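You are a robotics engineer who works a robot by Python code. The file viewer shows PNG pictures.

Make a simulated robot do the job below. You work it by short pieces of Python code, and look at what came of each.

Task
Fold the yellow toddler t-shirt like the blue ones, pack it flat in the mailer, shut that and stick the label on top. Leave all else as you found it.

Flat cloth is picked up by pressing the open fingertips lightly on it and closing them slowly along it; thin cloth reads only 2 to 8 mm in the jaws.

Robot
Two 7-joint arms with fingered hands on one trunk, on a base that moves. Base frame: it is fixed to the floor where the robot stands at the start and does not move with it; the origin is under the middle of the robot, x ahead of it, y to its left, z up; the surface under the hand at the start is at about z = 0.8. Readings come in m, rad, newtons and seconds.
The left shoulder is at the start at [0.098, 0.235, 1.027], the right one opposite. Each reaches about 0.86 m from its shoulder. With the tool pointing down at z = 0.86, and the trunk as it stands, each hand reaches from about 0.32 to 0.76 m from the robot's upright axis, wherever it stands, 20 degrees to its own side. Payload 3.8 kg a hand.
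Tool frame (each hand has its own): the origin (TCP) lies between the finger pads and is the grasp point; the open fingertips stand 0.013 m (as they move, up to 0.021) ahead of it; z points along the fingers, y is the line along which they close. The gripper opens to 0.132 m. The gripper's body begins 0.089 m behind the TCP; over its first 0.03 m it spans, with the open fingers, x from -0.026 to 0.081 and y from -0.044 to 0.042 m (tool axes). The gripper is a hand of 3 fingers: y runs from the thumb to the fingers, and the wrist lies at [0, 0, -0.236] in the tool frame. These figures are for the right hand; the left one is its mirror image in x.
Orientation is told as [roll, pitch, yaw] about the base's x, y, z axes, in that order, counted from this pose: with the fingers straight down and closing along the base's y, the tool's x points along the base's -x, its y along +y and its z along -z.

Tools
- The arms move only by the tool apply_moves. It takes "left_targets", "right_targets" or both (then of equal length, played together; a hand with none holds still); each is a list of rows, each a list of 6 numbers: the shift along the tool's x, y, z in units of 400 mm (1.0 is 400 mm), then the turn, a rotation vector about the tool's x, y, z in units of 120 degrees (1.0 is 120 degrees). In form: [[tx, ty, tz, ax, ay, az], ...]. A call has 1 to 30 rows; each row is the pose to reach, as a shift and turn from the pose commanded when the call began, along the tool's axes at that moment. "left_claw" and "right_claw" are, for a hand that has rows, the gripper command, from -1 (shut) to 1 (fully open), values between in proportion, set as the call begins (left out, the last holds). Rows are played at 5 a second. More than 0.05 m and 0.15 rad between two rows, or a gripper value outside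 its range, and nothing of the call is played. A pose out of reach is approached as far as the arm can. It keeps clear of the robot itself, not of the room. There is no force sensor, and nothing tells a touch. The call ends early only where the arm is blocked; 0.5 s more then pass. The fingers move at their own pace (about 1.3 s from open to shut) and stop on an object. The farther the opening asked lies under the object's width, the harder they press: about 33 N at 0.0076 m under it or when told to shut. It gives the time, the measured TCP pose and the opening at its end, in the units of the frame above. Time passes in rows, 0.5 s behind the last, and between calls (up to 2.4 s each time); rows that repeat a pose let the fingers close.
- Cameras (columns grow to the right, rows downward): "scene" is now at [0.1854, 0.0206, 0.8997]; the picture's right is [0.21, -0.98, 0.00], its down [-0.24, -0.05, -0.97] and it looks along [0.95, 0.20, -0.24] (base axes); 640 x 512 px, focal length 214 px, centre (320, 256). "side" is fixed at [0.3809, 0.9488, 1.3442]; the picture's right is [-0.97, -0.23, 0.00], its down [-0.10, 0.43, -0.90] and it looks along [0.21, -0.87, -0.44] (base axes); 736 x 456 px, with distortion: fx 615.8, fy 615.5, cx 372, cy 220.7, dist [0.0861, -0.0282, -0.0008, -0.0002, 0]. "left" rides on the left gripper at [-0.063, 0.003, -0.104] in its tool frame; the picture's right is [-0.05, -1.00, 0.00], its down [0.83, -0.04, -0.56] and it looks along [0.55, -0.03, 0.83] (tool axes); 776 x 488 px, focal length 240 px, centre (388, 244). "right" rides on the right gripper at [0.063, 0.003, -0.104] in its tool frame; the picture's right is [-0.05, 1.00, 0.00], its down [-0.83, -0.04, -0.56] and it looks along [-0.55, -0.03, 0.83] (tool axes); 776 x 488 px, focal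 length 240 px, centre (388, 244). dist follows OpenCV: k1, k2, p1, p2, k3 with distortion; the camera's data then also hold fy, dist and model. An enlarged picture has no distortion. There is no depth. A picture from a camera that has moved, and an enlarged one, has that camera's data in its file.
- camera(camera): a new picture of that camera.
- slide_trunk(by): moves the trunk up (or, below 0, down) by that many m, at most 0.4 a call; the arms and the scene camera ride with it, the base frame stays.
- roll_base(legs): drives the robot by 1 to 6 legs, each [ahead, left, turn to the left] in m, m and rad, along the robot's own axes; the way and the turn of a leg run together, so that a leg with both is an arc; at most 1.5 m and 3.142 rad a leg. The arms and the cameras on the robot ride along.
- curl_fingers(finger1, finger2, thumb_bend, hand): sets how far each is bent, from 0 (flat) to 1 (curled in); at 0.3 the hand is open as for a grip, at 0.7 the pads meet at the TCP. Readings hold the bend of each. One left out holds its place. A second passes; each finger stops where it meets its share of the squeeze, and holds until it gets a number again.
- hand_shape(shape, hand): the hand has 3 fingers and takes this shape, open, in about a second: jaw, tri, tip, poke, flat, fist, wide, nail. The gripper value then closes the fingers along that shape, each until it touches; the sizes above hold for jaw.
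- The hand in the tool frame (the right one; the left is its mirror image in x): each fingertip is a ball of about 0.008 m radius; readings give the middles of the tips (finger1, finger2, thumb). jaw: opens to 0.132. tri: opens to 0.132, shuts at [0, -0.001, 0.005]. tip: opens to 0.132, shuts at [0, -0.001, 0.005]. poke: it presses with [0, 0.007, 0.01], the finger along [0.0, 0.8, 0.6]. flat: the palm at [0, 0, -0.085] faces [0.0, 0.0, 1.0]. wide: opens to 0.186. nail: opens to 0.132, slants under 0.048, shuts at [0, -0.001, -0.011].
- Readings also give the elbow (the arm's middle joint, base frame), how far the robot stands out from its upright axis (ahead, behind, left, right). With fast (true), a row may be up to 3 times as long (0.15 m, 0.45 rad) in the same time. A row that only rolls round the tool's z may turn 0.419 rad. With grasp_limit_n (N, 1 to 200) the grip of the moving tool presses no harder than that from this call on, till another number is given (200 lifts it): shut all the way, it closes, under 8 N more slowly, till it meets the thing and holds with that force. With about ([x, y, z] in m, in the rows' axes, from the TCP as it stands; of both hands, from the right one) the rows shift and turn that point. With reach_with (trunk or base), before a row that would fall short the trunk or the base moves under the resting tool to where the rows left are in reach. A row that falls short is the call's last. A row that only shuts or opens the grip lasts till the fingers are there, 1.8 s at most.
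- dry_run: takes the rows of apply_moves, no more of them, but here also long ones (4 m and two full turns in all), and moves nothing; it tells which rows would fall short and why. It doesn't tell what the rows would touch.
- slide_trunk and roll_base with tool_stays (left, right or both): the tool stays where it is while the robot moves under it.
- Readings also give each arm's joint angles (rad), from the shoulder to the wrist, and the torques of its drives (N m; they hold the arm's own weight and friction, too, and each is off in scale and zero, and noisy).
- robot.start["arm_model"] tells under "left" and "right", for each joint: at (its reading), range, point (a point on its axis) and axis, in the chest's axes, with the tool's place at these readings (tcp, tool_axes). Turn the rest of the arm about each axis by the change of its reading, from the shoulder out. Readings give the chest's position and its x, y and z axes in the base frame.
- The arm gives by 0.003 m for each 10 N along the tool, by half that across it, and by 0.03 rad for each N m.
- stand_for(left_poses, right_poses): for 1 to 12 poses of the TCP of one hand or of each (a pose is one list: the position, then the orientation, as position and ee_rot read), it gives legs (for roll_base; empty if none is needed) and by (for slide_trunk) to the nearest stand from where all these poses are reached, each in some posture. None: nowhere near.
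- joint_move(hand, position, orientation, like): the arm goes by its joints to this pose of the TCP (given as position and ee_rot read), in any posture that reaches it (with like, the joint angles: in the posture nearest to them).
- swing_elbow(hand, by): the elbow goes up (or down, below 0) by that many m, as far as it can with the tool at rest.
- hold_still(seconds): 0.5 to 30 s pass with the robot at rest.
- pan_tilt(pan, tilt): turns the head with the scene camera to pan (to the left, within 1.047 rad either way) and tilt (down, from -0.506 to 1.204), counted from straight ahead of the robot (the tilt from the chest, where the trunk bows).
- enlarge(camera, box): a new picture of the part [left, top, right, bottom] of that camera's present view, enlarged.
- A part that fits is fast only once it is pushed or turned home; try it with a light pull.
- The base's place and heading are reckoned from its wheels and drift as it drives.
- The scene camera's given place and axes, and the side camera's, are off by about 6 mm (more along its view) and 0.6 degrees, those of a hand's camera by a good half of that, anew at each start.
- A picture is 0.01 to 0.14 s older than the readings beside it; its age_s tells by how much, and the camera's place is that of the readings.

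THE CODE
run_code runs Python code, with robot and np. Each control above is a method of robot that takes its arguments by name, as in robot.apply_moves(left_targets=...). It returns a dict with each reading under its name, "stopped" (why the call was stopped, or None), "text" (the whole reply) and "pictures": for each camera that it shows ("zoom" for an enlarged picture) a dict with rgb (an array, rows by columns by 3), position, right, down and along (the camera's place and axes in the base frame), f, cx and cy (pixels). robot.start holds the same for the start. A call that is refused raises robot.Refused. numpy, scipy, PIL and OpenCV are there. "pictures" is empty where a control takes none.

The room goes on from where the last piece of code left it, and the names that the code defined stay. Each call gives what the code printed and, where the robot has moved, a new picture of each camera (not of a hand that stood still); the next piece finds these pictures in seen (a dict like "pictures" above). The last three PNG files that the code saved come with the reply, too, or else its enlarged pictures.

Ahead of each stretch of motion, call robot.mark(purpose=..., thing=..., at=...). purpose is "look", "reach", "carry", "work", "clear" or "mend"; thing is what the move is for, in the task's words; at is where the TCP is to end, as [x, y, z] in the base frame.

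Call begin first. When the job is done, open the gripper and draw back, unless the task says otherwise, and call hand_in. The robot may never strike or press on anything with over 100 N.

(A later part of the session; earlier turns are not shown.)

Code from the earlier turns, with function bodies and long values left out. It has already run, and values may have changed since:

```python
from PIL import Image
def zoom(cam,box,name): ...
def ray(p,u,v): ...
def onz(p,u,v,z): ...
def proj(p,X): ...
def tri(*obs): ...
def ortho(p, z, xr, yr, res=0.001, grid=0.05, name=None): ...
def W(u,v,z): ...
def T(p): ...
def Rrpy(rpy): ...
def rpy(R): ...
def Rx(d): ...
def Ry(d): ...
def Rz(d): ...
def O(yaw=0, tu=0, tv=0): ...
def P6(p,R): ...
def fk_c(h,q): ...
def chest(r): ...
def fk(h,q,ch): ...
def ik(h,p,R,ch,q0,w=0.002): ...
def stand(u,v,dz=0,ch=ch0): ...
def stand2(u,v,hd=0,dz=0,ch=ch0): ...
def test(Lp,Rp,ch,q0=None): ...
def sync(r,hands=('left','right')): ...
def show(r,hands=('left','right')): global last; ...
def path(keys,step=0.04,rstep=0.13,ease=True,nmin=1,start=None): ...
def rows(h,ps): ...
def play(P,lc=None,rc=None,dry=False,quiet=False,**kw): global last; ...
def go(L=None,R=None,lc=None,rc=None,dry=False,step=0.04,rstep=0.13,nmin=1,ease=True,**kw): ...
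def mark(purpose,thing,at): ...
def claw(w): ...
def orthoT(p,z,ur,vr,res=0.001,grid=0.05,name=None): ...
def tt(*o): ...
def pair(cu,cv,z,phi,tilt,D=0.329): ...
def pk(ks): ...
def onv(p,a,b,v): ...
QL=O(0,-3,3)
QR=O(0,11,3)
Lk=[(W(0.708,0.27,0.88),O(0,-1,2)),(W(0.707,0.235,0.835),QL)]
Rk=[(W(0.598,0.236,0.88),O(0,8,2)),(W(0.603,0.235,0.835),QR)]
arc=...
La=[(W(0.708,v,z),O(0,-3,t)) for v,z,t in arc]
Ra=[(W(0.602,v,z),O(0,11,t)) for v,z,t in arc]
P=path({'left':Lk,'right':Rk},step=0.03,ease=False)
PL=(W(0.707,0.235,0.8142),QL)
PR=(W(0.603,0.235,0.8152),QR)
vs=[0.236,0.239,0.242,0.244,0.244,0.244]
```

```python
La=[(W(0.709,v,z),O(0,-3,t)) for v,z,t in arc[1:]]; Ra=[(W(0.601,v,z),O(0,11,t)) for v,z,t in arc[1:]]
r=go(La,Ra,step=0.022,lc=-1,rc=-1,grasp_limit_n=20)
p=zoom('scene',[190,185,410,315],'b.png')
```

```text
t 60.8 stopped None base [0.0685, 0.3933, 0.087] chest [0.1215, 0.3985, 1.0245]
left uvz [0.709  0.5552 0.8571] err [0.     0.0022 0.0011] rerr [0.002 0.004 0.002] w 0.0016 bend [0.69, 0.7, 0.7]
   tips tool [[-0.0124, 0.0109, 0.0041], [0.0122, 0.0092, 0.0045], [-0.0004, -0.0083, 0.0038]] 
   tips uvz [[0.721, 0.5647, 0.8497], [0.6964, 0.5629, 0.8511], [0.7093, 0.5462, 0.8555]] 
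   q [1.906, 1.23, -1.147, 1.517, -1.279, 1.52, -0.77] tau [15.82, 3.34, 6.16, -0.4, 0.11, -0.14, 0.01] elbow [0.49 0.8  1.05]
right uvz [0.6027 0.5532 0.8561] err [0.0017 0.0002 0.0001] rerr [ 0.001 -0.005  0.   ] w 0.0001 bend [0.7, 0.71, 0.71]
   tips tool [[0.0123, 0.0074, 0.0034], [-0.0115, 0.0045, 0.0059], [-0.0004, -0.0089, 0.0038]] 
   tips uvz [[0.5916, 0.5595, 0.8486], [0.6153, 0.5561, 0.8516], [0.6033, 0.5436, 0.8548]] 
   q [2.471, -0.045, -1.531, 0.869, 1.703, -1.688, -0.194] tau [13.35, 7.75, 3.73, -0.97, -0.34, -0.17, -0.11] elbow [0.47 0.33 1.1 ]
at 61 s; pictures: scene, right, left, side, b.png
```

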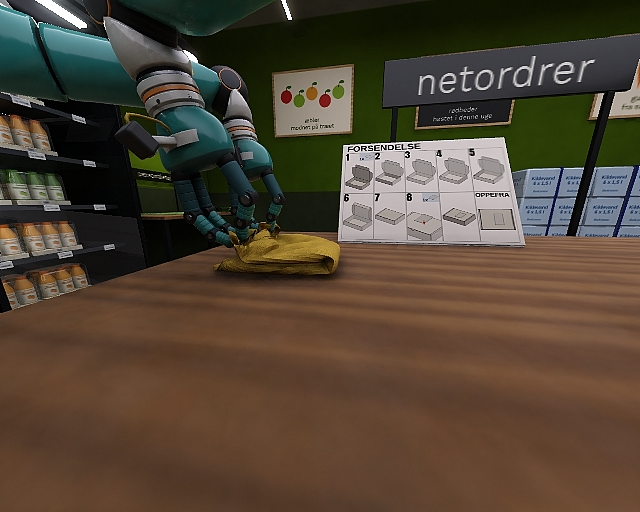

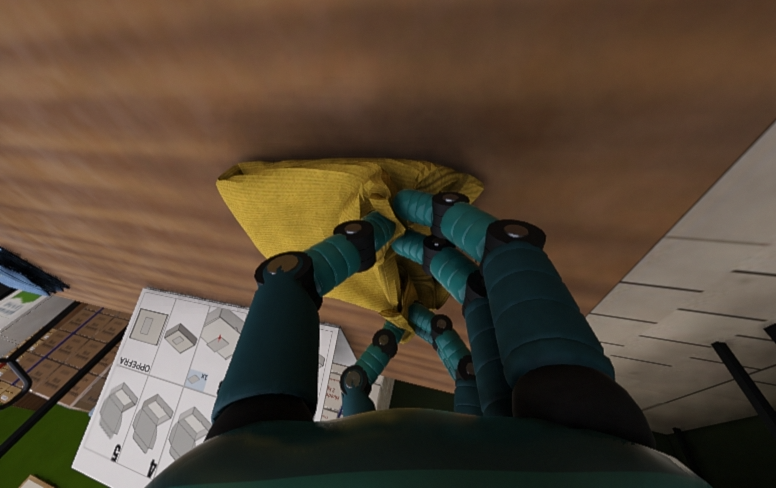

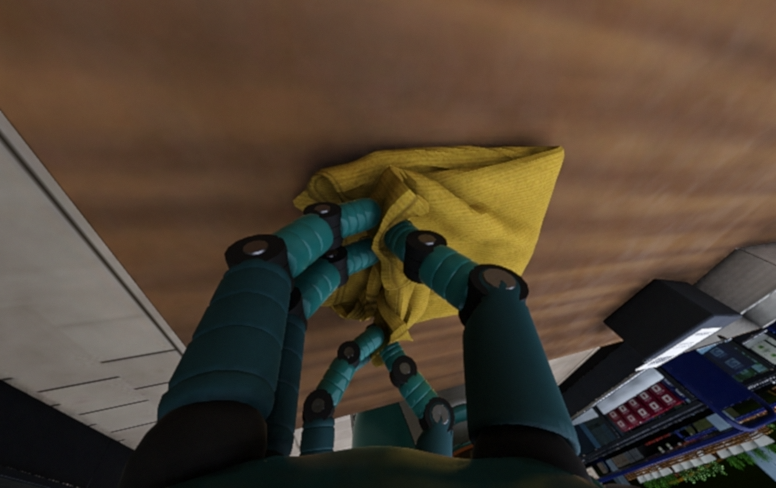

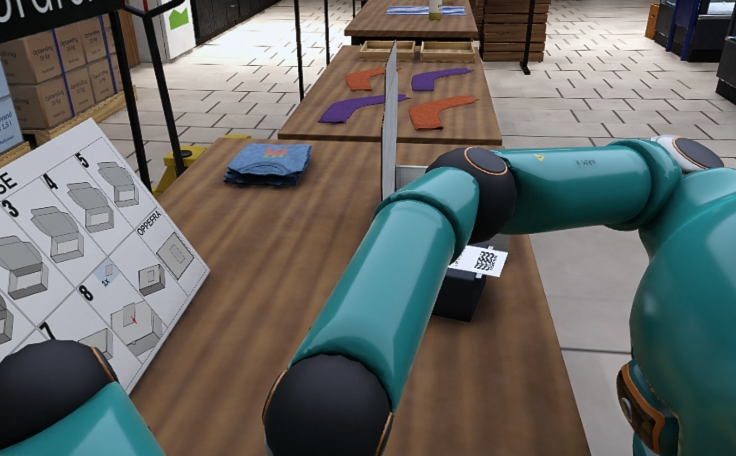

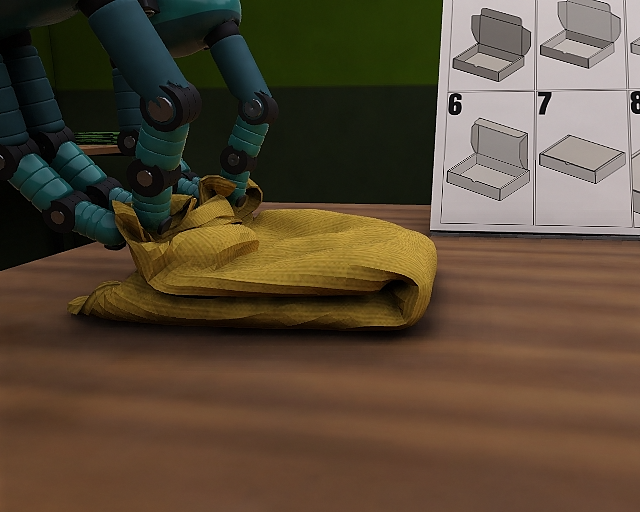

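```python
S7=seen
print('crease near',tt((S7['right'],217,181),(S7['scene'],334,258)),'crease far',T(onz(S7['left'],564,149,0.825)).round(3))
print('neck near',T(onz(S7['right'],484,186,0.806)).round(3),'neck far',T(onz(S7['left'],294,201,0.804)).round(3))
p=zoom('left',[270,120,590,360],'a.png')
p=zoom('right',[200,130,520,350],'b.png')
```

```text
crease near (array([0.5973, 0.4182, 0.8235]), [0.0014, 0.0014]) crease far [0.74  0.43  0.825]
neck near [0.602 0.601 0.806] neck far [0.703 0.602 0.804]
at 61 s; pictures: a.png, b.png
```

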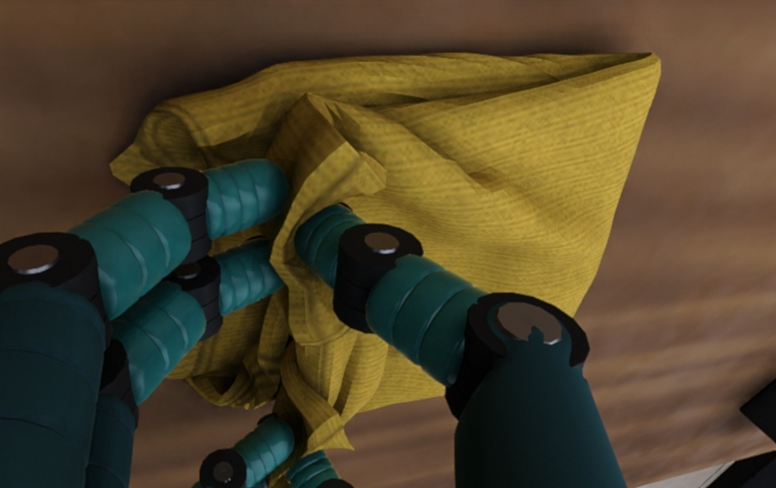

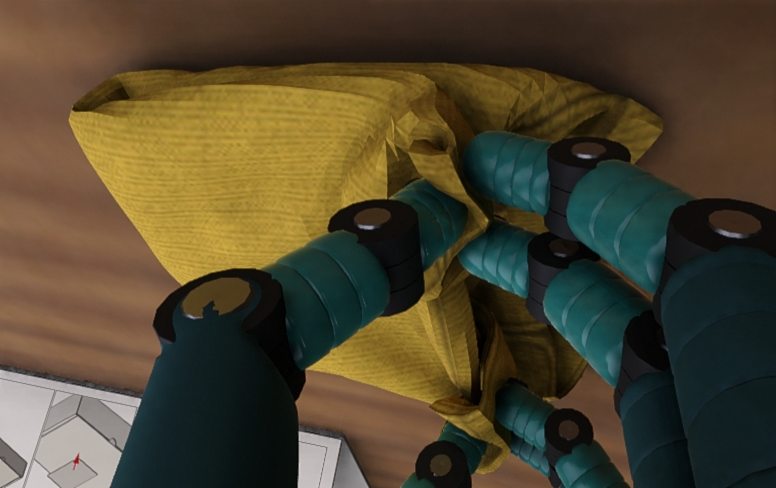

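```python
a1=(W(0.711,0.597,0.843),O(0,-3,-10)); b1=(W(0.599,0.597,0.843),O(0,11,-10))
P1=path({'left':[a1],'right':[b1]},step=0.011,ease=False)
st={'left':a1,'right':b1}
P2=path({'left':[(W(0.712,0.607,0.875),O(0,-2,-8)),(W(0.70,0.63,0.925),O(0,0,-4)),(W(0.66,0.66,0.96),O(0))],
         'right':[(W(0.598,0.603,0.875),O(0,11,-8)),(W(0.595,0.54,0.925),O(0,8,0)),(W(0.61,0.41,0.93),O(0,3,10))]},step=0.035,start=st)
P={h:P1[h]+P2[h] for h in P1}
d=play(P,dry=True)
mark('clear','yellow t-shirt',W(0.61,0.41,0.93))
if 'every row is in reach' in d['text']: r=play(P,lc=claw(0.03),rc=claw(0.03))
p=zoom('scene',[190,205,370,315],'b.png')
```

```text
14 rows: every row is in reach
left fingertips at the last pose, as now bent (base frame): [[0.574, 0.755, 0.956], [0.551, 0.751, 0.955], [0.565, 0.736, 0.956]]
right fingertips at the last pose, as now bent (base frame): [[0.536, 0.496, 0.927], [0.56, 0.497, 0.926], [0.55, 0.483, 0.925]]
t 64.0 stopped None base [0.0685, 0.3934, 0.087] chest [0.1216, 0.3987, 1.0242]
left uvz [0.6607 0.6618 0.9588] err [ 0.0007  0.0018 -0.0012] rerr [-0.002  0.002  0.002] w 0.0313 bend [0.61, 0.61, 0.6]
   tips tool [[-0.0123, 0.0231, 0.0055], [0.0117, 0.0233, 0.0051], [-0.0001, -0.0242, 0.0046]] 
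   tips uvz [[0.673, 0.6849, 0.9532], [0.649, 0.685, 0.9537], [0.6609, 0.6375, 0.9542]] 
   q [2.1, 1.461, -1.138, 1.665, -1.311, 1.84, -0.773] tau [13.08, 1.25, 5.91, -1.69, 0.05, 0.06, -0.02] elbow [0.44 0.84 1.11]
right uvz [0.6107 0.4119 0.9291] err [ 0.0007  0.0019 -0.0009] rerr [ 0.003 -0.003  0.002] w 0.0299 bend [0.61, 0.61, 0.61]
   tips tool [[0.012, 0.0224, 0.0056], [-0.0119, 0.0228, 0.0048], [-0.0002, -0.0239, 0.0035]] 
   tips uvz [[0.5987, 0.435, 0.9269], [0.6225, 0.4352, 0.9291], [0.6113, 0.389, 0.9214]] 
   q [2.318, 0.73, -1.29, 1.627, 1.833, -1.485, -0.197] tau [14.8, 4.74, 5.7, 0.09, -0.19, 0.19, -0.03] elbow [0.52 0.09 1.12]
at 64 s; pictures: scene, right, left, side, b.png
```

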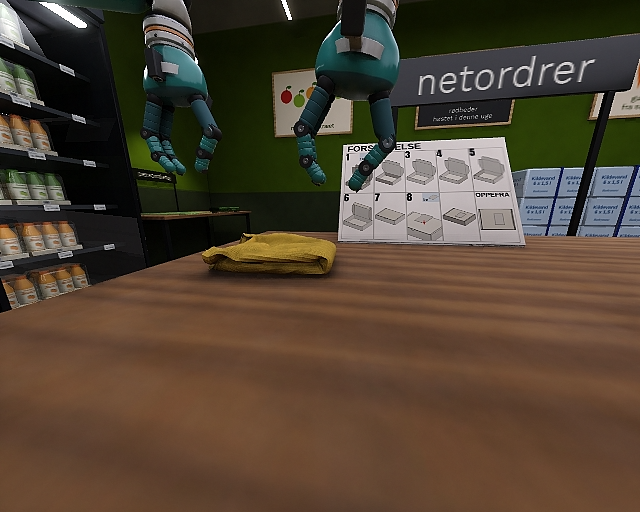

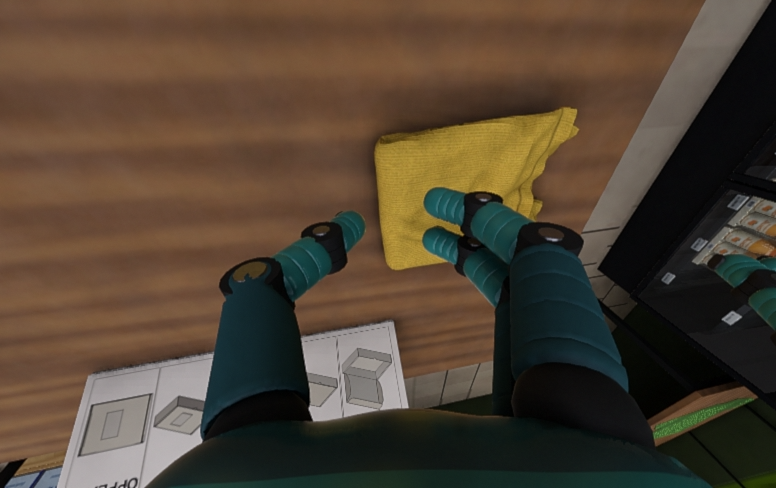

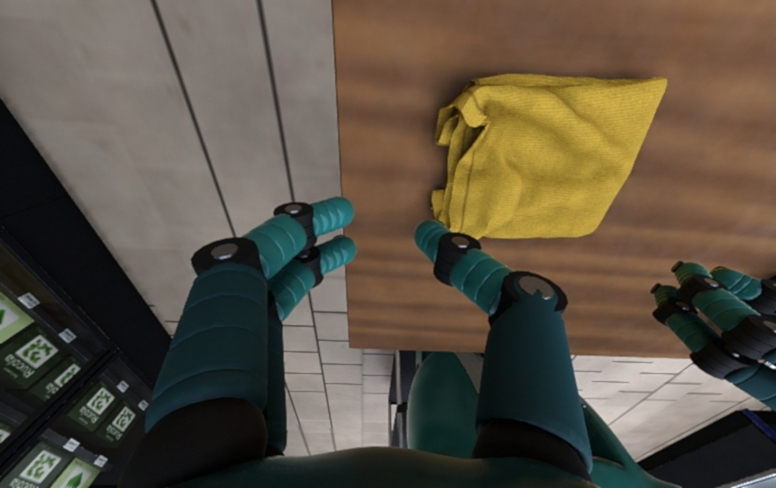

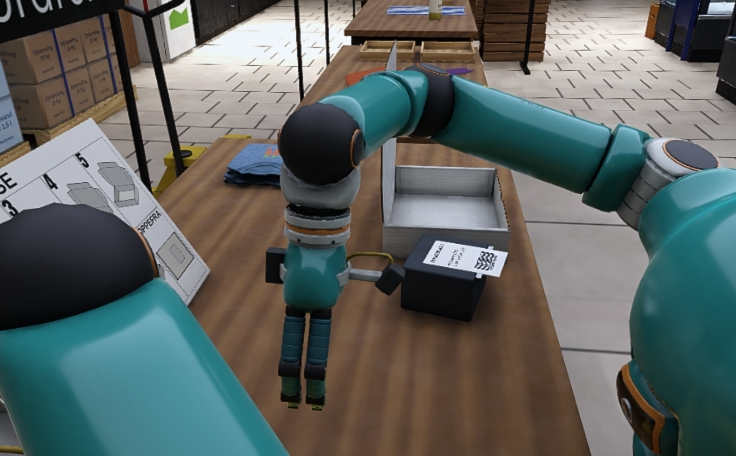

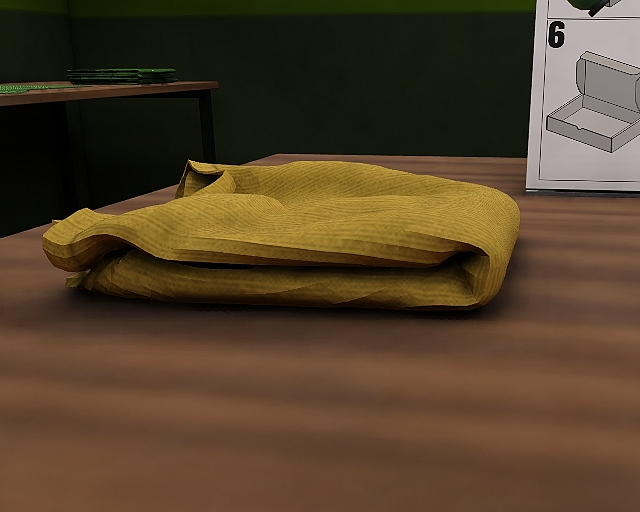

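```python
S8=seen
pl=zoom('left',[400,50,700,260],'c.png')
orthoT(pl,0.825,(0.54,0.78),(0.38,0.66),0.0004,grid=0.02,name='a.png')
pr=zoom('right',[350,90,610,280],'b.png')
```

```text
at 64 s; pictures: c.png, a.png, b.png
```

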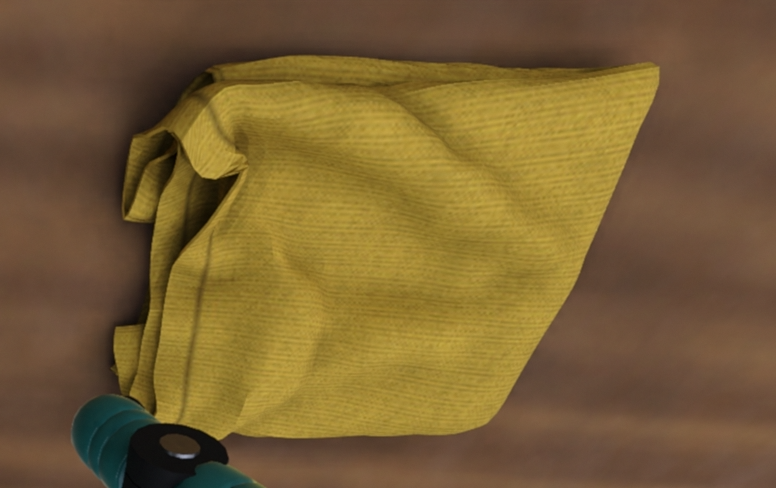

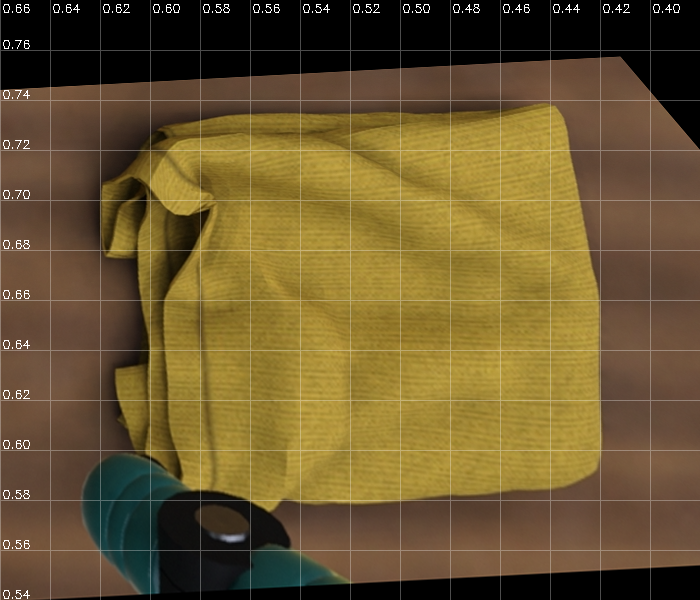

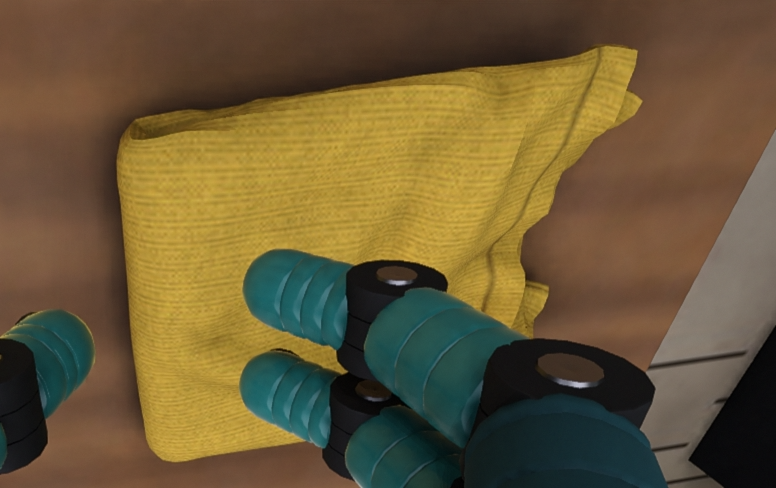

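```python
mark('reach','folded yellow t-shirt',W(0.66,0.431,0.8225))
QG=O(0,0,20)
P=path({'left':[(W(0.58,0.67,0.99),O(0)),(W(0.50,0.68,1.0),O(0))],'right':[(W(0.655,0.424,0.875),O(0,0,18)),(W(0.66,0.428,0.842),QG)]},step=0.03,ease=False)
P['right']+=[(W(0.66,0.429,0.83),QG),(W(0.66,0.429,0.8215),QG)]; P['left']+=[(W(0.488,0.68,1.0),O(0)),(W(0.483,0.68,1.0),O(0))]
r=play(P,rc=claw(0.037))
p=zoom('scene',[200,195,400,315],'b.png')
```

```text
t 66.1 stopped None base [0.0685, 0.3933, 0.087] chest [0.1205, 0.3974, 1.0259]
left uvz [0.4839 0.6788 0.9986] err [ 0.0009 -0.0012 -0.0014] rerr [0.    0.    0.002] w 0.0313 bend [0.61, 0.61, 0.6]
   tips tool [[-0.0123, 0.0231, 0.0055], [0.0117, 0.0233, 0.0051], [-0.0001, -0.0242, 0.0046]] 
   tips uvz [[0.4962, 0.7019, 0.9931], [0.4722, 0.7021, 0.9935], [0.484, 0.6546, 0.994]] 
   q [2.131, 1.88, -0.955, 2.217, -0.969, 1.871, -0.546] tau [5.81, 0.25, 4.04, -2.7, 0.07, -0.02, -0.04] elbow [0.32 0.91 1.13]
right uvz [0.6616 0.4286 0.8237] err [ 0.0016 -0.0004  0.0022] rerr [-0.004  0.001 -0.004] w 0.036 bend [0.59, 0.59, 0.59]
   tips tool [[0.0124, 0.027, 0.0051], [-0.012, 0.026, 0.0051], [0.0004, -0.0261, 0.0037]] 
   tips uvz [[0.6493, 0.4558, 0.828], [0.6737, 0.4547, 0.8277], [0.6611, 0.4053, 0.8114]] 
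   q [2.068, 0.681, -1.312, 1.482, 1.737, -1.25, -0.386] tau [14.31, 5.1, 5.46, 1.39, -0.31, 0.31, -0.04] elbow [0.53 0.08 1.04]
at 66 s; pictures: scene, right, left, side, b.png
```

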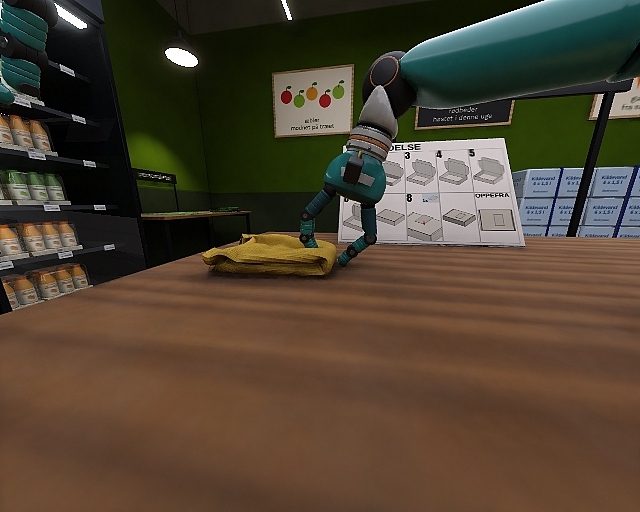

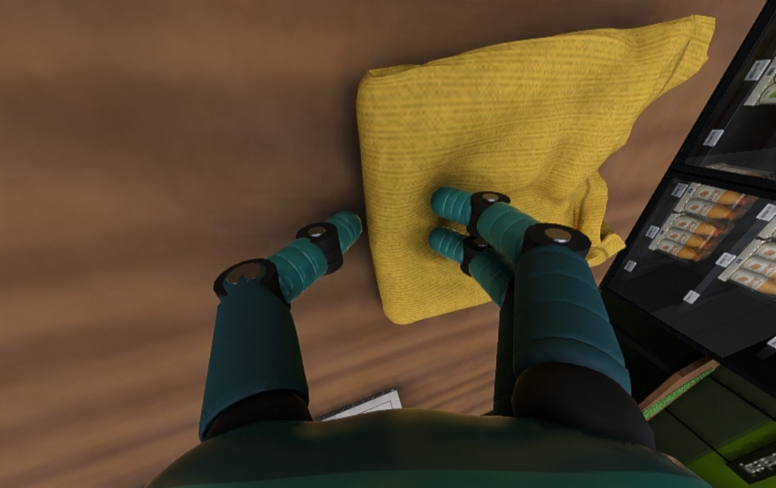

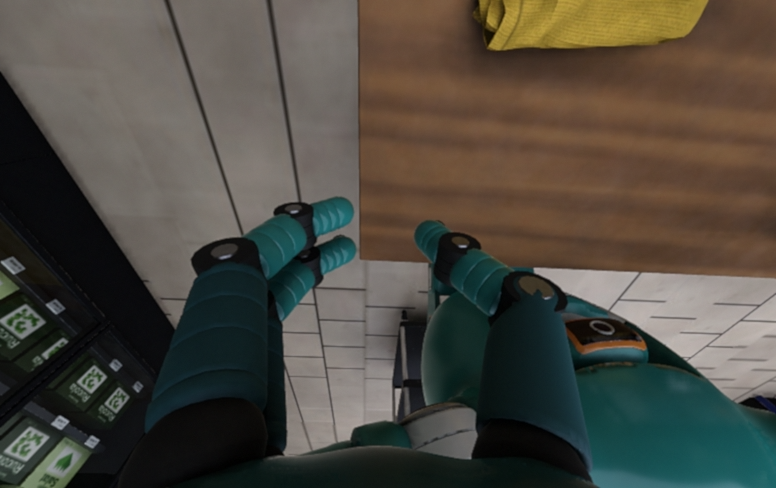

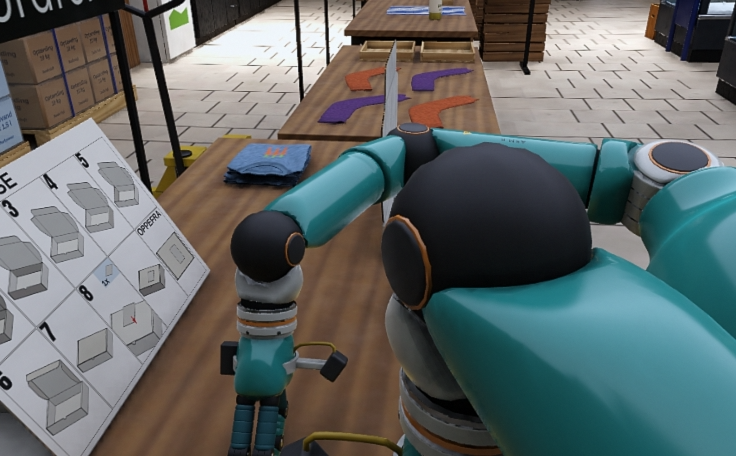

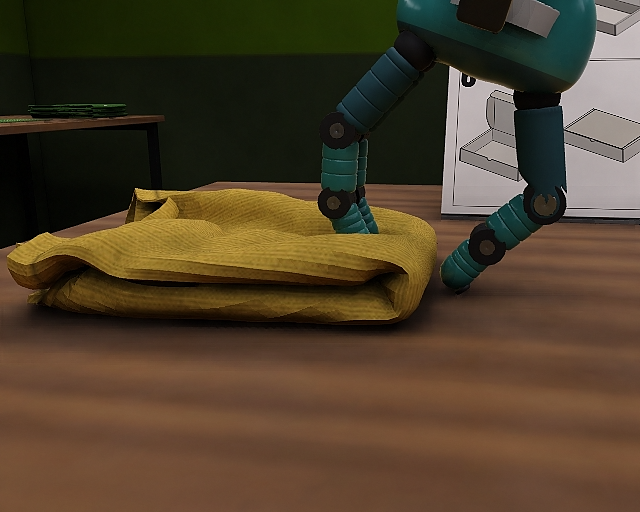

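```python
mark('carry','folded yellow t-shirt',W(0.472,-0.13,0.85))
ks=[(0.433,0.8205),(0.438,0.819),(0.442,0.8175),(0.444,0.8165),(0.444,0.816),(0.444,0.816),(0.444,0.816)]
r=play({'right':[(W(0.66,v,z),QG) for v,z in ks]},rc=-1,grasp_limit_n=7)
p=zoom('scene',[200,195,400,315],'b.png')
```

```text
t 68.1 stopped None base [0.0685, 0.3934, 0.087] chest [0.1203, 0.3974, 1.0259]
right uvz [0.6595 0.4452 0.8196] err [-0.0005  0.0012  0.0036] rerr [ 0.003 -0.004 -0.001] w 0.0002 bend [0.68, 0.69, 0.7]
   tips tool [[0.0117, 0.0094, 0.0061], [-0.012, 0.0092, 0.007], [-0.0004, -0.0103, 0.0049]] 
   tips uvz [[0.6478, 0.4562, 0.8171], [0.6716, 0.4562, 0.8162], [0.6599, 0.4372, 0.8115]] 
   q [2.068, 0.641, -1.311, 1.457, 1.723, -1.237, -0.372] tau [12.31, 4.23, 3.45, 1.31, -0.57, -0.26, -0.05] elbow [0.53 0.09 1.04]
at 68 s; pictures: scene, right, side, b.png
```

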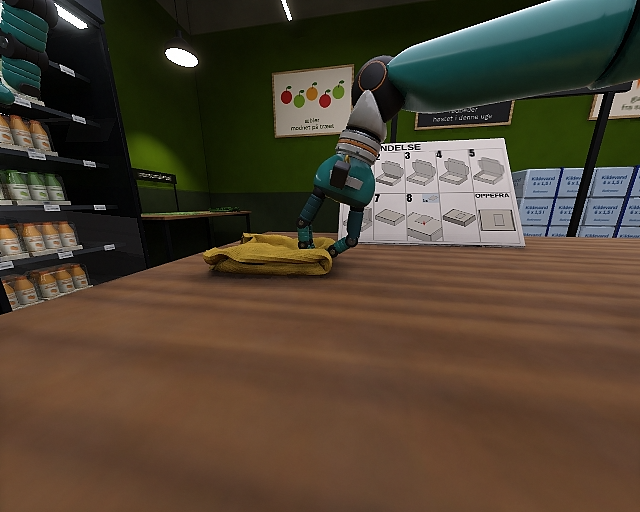

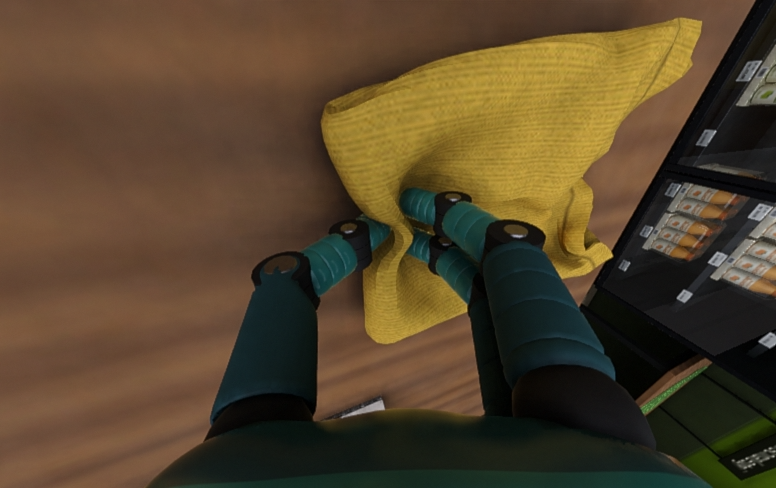

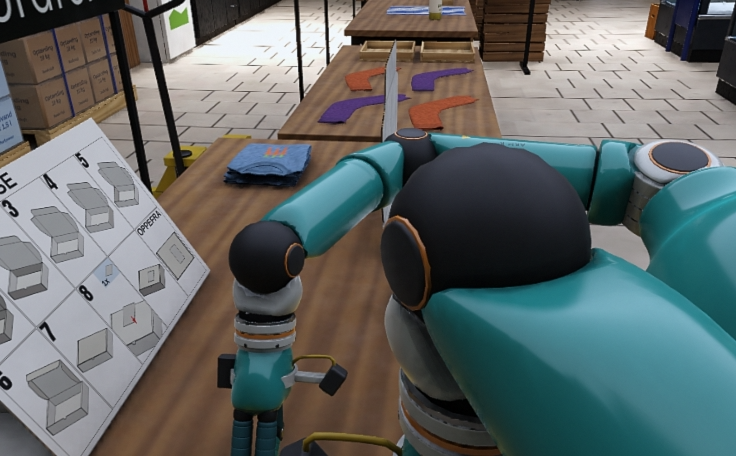

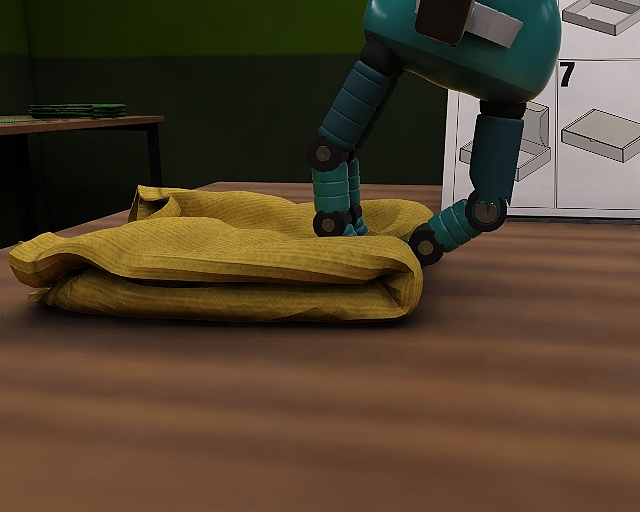

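```python
Rk=[(W(0.66,0.45,0.86),O(0,0,18)),(W(0.657,0.475,0.925),O(0,0,12)),(W(0.645,0.49,0.99),O(0,3,5)),(W(0.60,0.47,1.05),O(0,6,0)),(W(0.50,0.40,1.10),O(0,8,0))]
d=go(None,Rk,dry=True,step=0.025)
if 'every row is in reach' in d['text']: r=go(None,Rk,step=0.025,rc=-1,grasp_limit_n=14)
```

```text
17 rows: every row is in reach
right fingertips at the last pose, as now bent (base frame): [[0.429, 0.473, 1.093], [0.453, 0.475, 1.095], [0.443, 0.455, 1.096]]
t 73.3 stopped None base [0.0686, 0.3934, 0.087] chest [0.1216, 0.397, 1.0259]
right uvz [0.4997 0.4016 1.1017] err [-0.0003  0.0016  0.0017] rerr [ 0.002 -0.     0.002] w 0.0002 bend [0.7, 0.7, 0.7]
   tips tool [[0.0127, 0.0077, 0.0065], [-0.0118, 0.007, 0.0064], [-0.0001, -0.0089, 0.0034]] 
   tips uvz [[0.488, 0.4093, 1.0935], [0.5123, 0.4086, 1.097], [0.5003, 0.3927, 1.0983]] 
   q [2.7, 0.703, -1.159, 1.628, 2.089, -1.843, 0.021] tau [10.9, 4.55, 4.47, -1.66, -0.26, 0.08, -0.07] elbow [0.46 0.12 1.24]
at 73 s; pictures: scene, right, side
```

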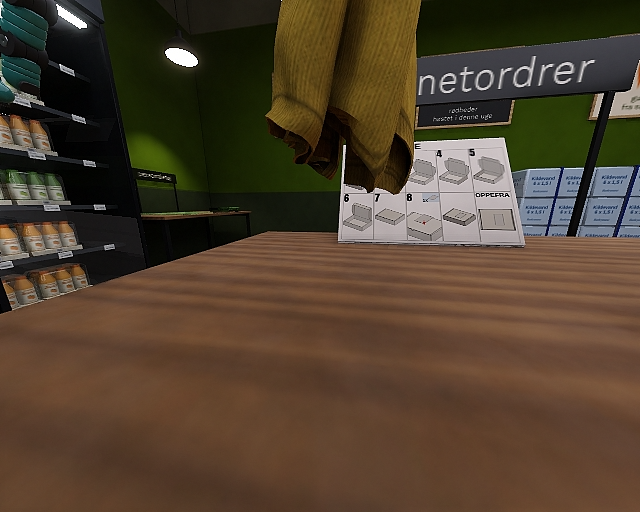

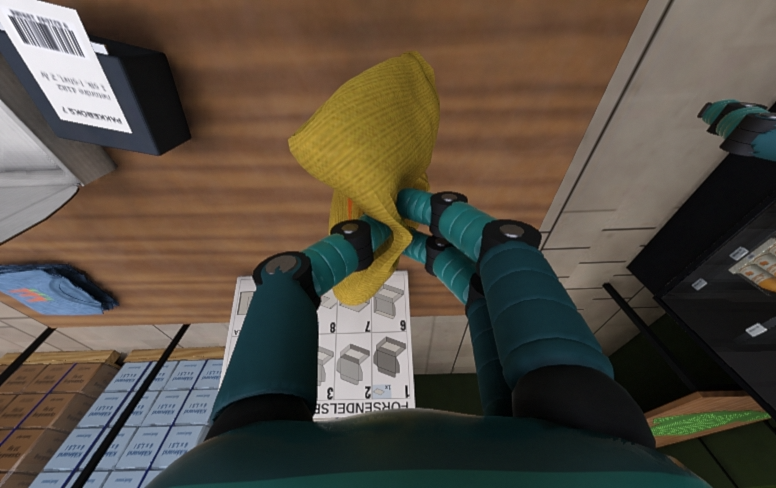

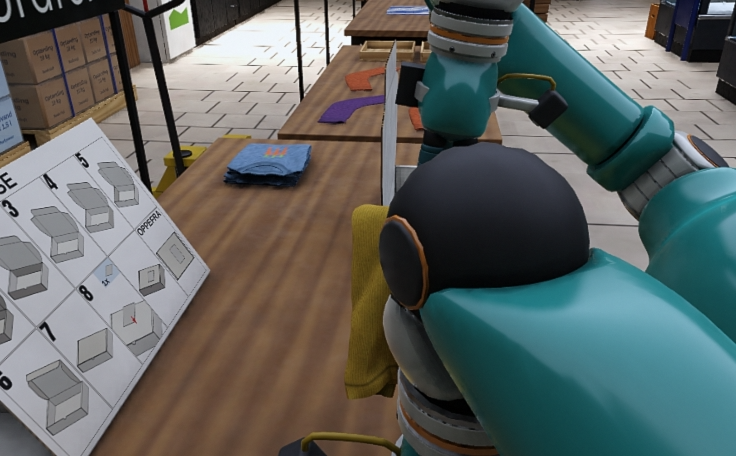

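```python
S9=seen
p1=zoom('scene',[220,0,470,200],'a.png')
p2=robot.camera(camera='left')['pictures']['left']; Image.fromarray(p2['rgb']).save('b.png')
p3=zoom('right',[270,30,480,320],'c.png')
```

```text
at 76 s; pictures: a.png, b.png, c.png
```

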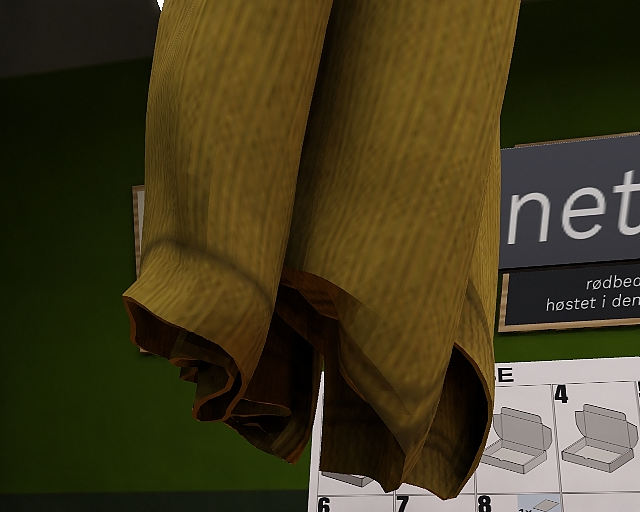

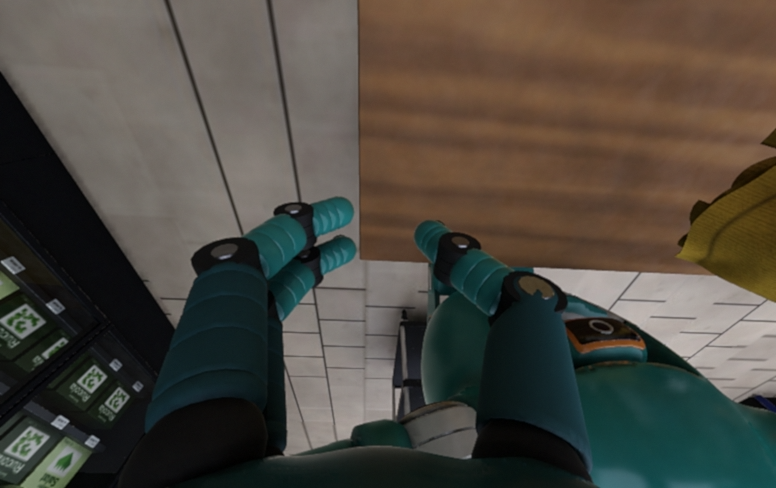

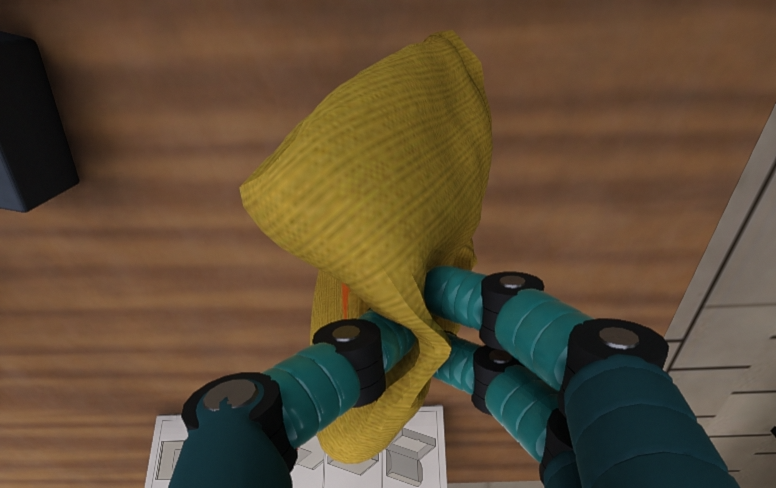

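```python
r=robot.roll_base(legs=[[-0.067,-0.583,0.049]]); sync(r); show(r)
print('base uv',T([*r['robot x, y, heading'][:2],0]))
```

```text
t 81.5 stopped None base [0.0666, -0.1915, 0.132] chest [0.1176, -0.1872, 1.0252]
left uvz [0.3848 0.1159 0.9981] err [0. 0. 0.] rerr [0. 0. 0.] w 0.0313 bend [0.61, 0.61, 0.6]
   tips tool [[-0.0123, 0.0231, 0.0055], [0.0117, 0.0233, 0.0051], [-0.0001, -0.0242, 0.0046]] 
   tips uvz [[0.3959, 0.1397, 0.9926], [0.3719, 0.1386, 0.993], [0.3861, 0.0918, 0.9935]] 
   q [2.133, 1.878, -0.953, 2.213, -0.965, 1.874, -0.546] tau [6.32, 0.22, 4.11, -2.92, 0.03, 0.02, 0.0] elbow [0.21 0.33 1.13]
right uvz [ 0.4159 -0.1626  1.1004] err [0. 0. 0.] rerr [0. 0. 0.] w 0.0002 bend [0.7, 0.7, 0.7]
   tips tool [[0.0127, 0.0077, 0.0065], [-0.0118, 0.007, 0.0064], [-0.0001, -0.0089, 0.0034]] 
   tips uvz [[0.4038, -0.1556, 1.0922], [0.4281, -0.155, 1.0957], [0.4169, -0.1715, 1.097]] 
   q [2.698, 0.703, -1.159, 1.628, 2.091, -1.843, 0.021] tau [11.58, 4.73, 4.31, -1.78, -0.35, 0.07, -0.11] elbow [ 0.39 -0.45  1.24]
base uv [ 0.03999427 -0.19876687  0.        ]
at 82 s; pictures: scene, right, left, side
```

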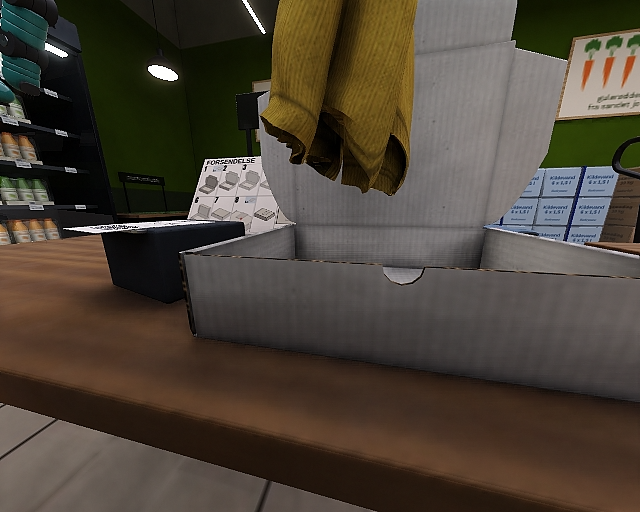

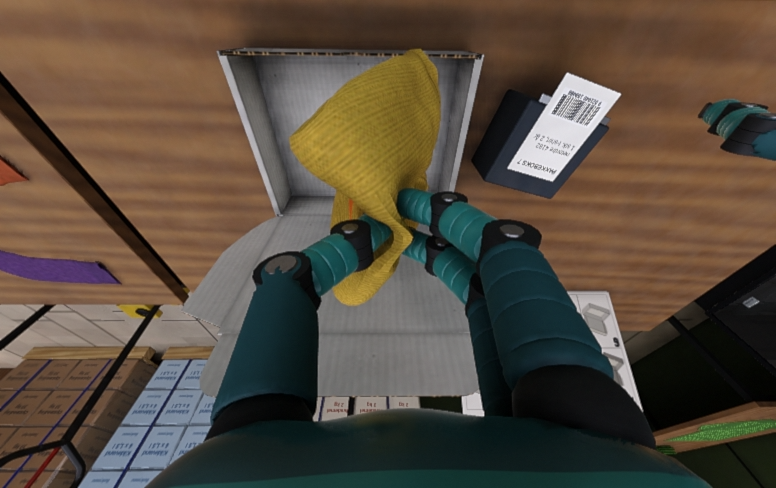

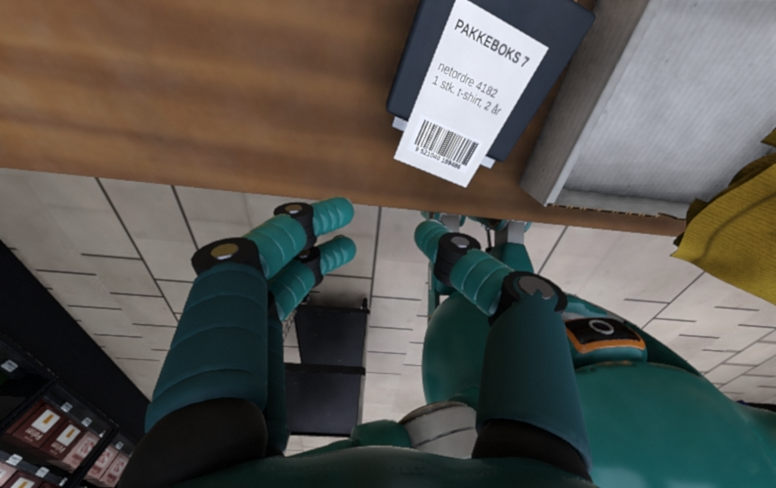

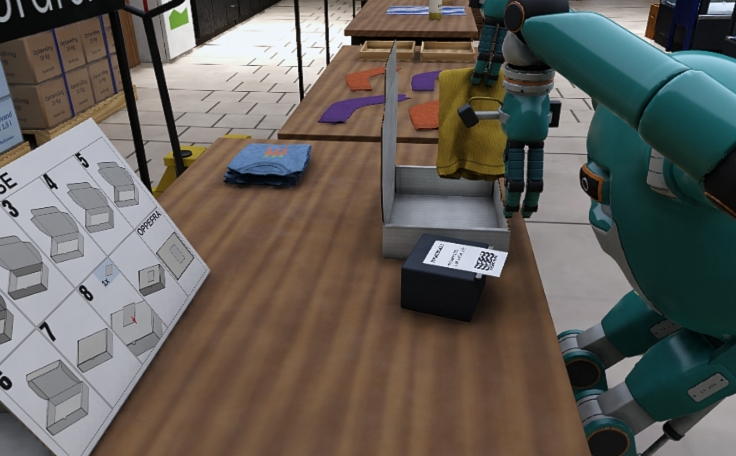

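```python
S10=seen
q1=zoom('right',[170,30,510,244],'a.png')
q2=zoom('side',[370,30,570,270],'b.png')
orthoT(q1,0.864,(0.33,0.63),(-0.40,-0.02),0.0005,grid=0.02,name='c.png')
print('FL',tt((S10['right'],484,55),(S10['left'],547,206),(S10['scene'],180,252)))
print('BR',tt((S10['right'],277,215),(S10['scene'],485,226)))
print('FLbot',tt((S10['left'],521,186),(S10['scene'],191,335)))
print([onv(S10['side'],*uv,-0.15) for uv in [(439,72),(437,175),(504,176),(470,182)]])
```

```text
FL (array([ 0.3565, -0.0546,  0.8667]), [0.0028, 0.0037, 0.0059])
BR (array([ 0.5636, -0.3412,  0.8681]), [0.0019, 0.0019])
FLbot (array([ 0.3515, -0.0575,  0.8016]), [0.0059, 0.0059])
[array([ 0.499, -0.15 ,  1.109]), array([ 0.494, -0.15 ,  0.926]), array([ 0.376, -0.15 ,  0.929]), array([ 0.434, -0.15 ,  0.915])]
at 84 s; pictures: a.png, b.png, c.png
```

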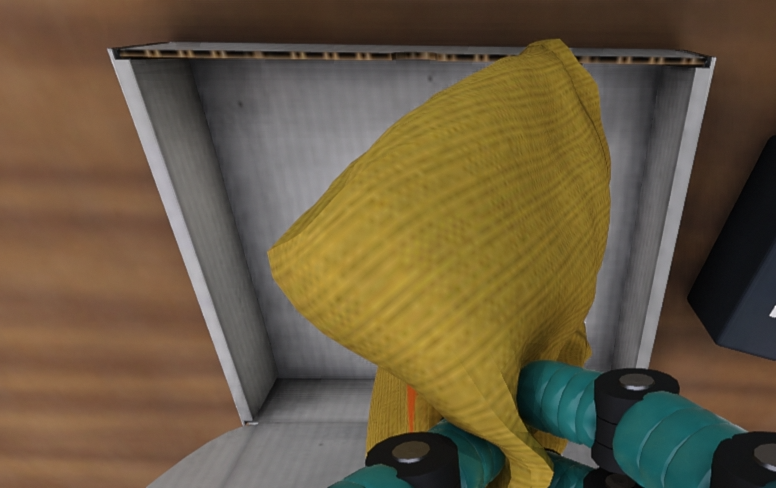

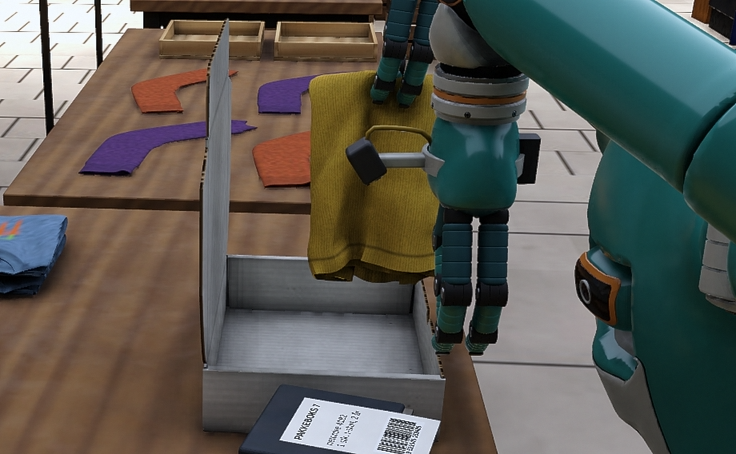

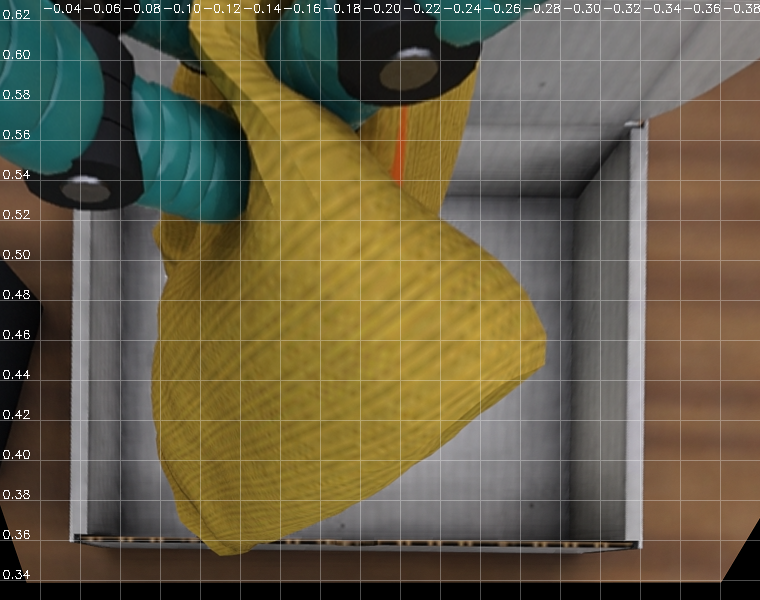

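```python
U=0.463
Rk=[(W(0.45,-0.30,1.10),O(0,5,0)),(W(0.46,-0.395,1.08),O(0,1,0)),(W(U,-0.408,1.035),O(0)),(W(U,-0.385,1.003),O(0,0,-3)),(W(U,-0.31,0.977),O(0,0,-14)),(W(U,-0.245,0.937),O(0,0,-22)),(W(U,-0.19,0.897),O(0,0,-22))]
R2=[(W(U,-0.15,0.868),O(0,0,-14)),(W(U,-0.128,0.85),O(0,0,-6))]
d=go(None,Rk+R2,dry=True,step=0.03)
mark('carry','folded yellow t-shirt',R2[-1][0])
if 'every row is in reach' in d['text']: r=go(None,Rk,step=0.024)
```

```text
23 rows: every row is in reach
right fingertips at the last pose, as now bent (base frame): [[0.463, -0.058, 0.843], [0.487, -0.055, 0.843], [0.477, -0.073, 0.847]]
t 88.8 stopped None base [0.0665, -0.1916, 0.132] chest [0.1158, -0.1887, 1.025]
right uvz [ 0.4635 -0.1887  0.8966] err [ 0.0005  0.0013 -0.0004] rerr [ 0.003 -0.005 -0.002] w 0.0002 bend [0.7, 0.71, 0.7]
   tips tool [[0.0123, 0.0067, 0.0063], [-0.0122, 0.0061, 0.0058], [0.0001, -0.0107, 0.0044]] 
   tips uvz [[0.4512, -0.1848, 0.8882], [0.4757, -0.1853, 0.889], [0.4633, -0.2003, 0.8965]] 
   q [2.506, 0.511, -1.581, 1.611, 1.974, -1.752, -0.009] tau [14.16, 6.11, 5.18, -0.47, -0.17, -0.18, -0.03] elbow [ 0.43 -0.39  1.16]
at 89 s; pictures: scene, right, side
```

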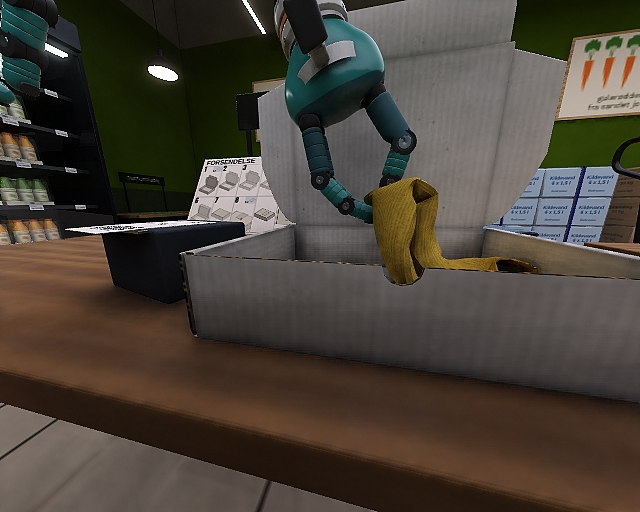

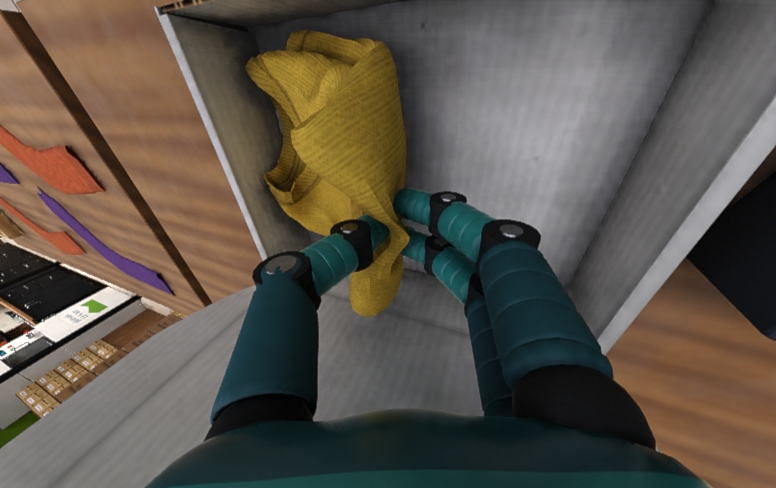

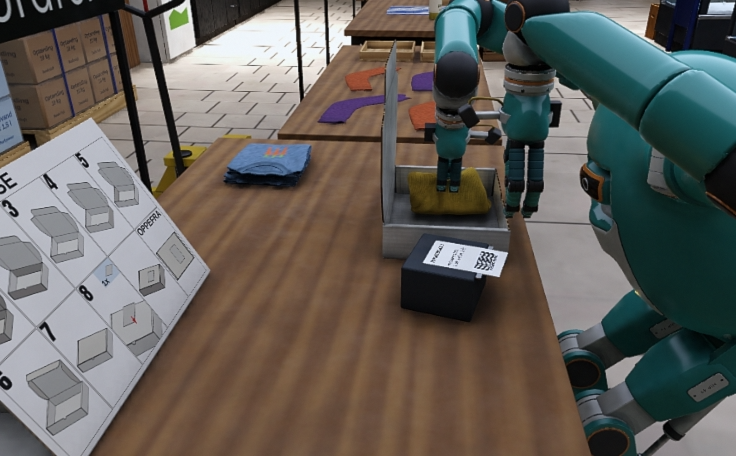

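```python
R2=[(W(U,-0.155,0.868),O(0,0,-19)),(W(U,-0.132,0.845),O(0,0,-12))]
r=go(None,R2,step=0.016)
p=zoom('side',[370,150,520,260],'b.png')
```

```text
t 90.6 stopped None base [0.0666, -0.1916, 0.132] chest [0.1159, -0.1886, 1.025]
right uvz [ 0.4609 -0.1332  0.8461] err [-0.0021 -0.0012  0.0011] rerr [-0.003 -0.004 -0.005] w 0.0002 bend [0.7, 0.71, 0.7]
   tips tool [[0.0114, 0.008, 0.0066], [-0.0122, 0.0061, 0.0058], [0.0001, -0.0107, 0.0044]] 
   tips uvz [[0.4496, -0.1267, 0.8379], [0.4731, -0.1285, 0.8392], [0.4607, -0.1446, 0.844]] 
   q [2.409, 0.435, -1.553, 1.576, 1.881, -1.58, 0.037] tau [14.21, 6.33, 5.7, 0.02, -0.26, 0.09, -0.06] elbow [ 0.44 -0.38  1.13]
at 91 s; pictures: scene, right, side, b.png
```

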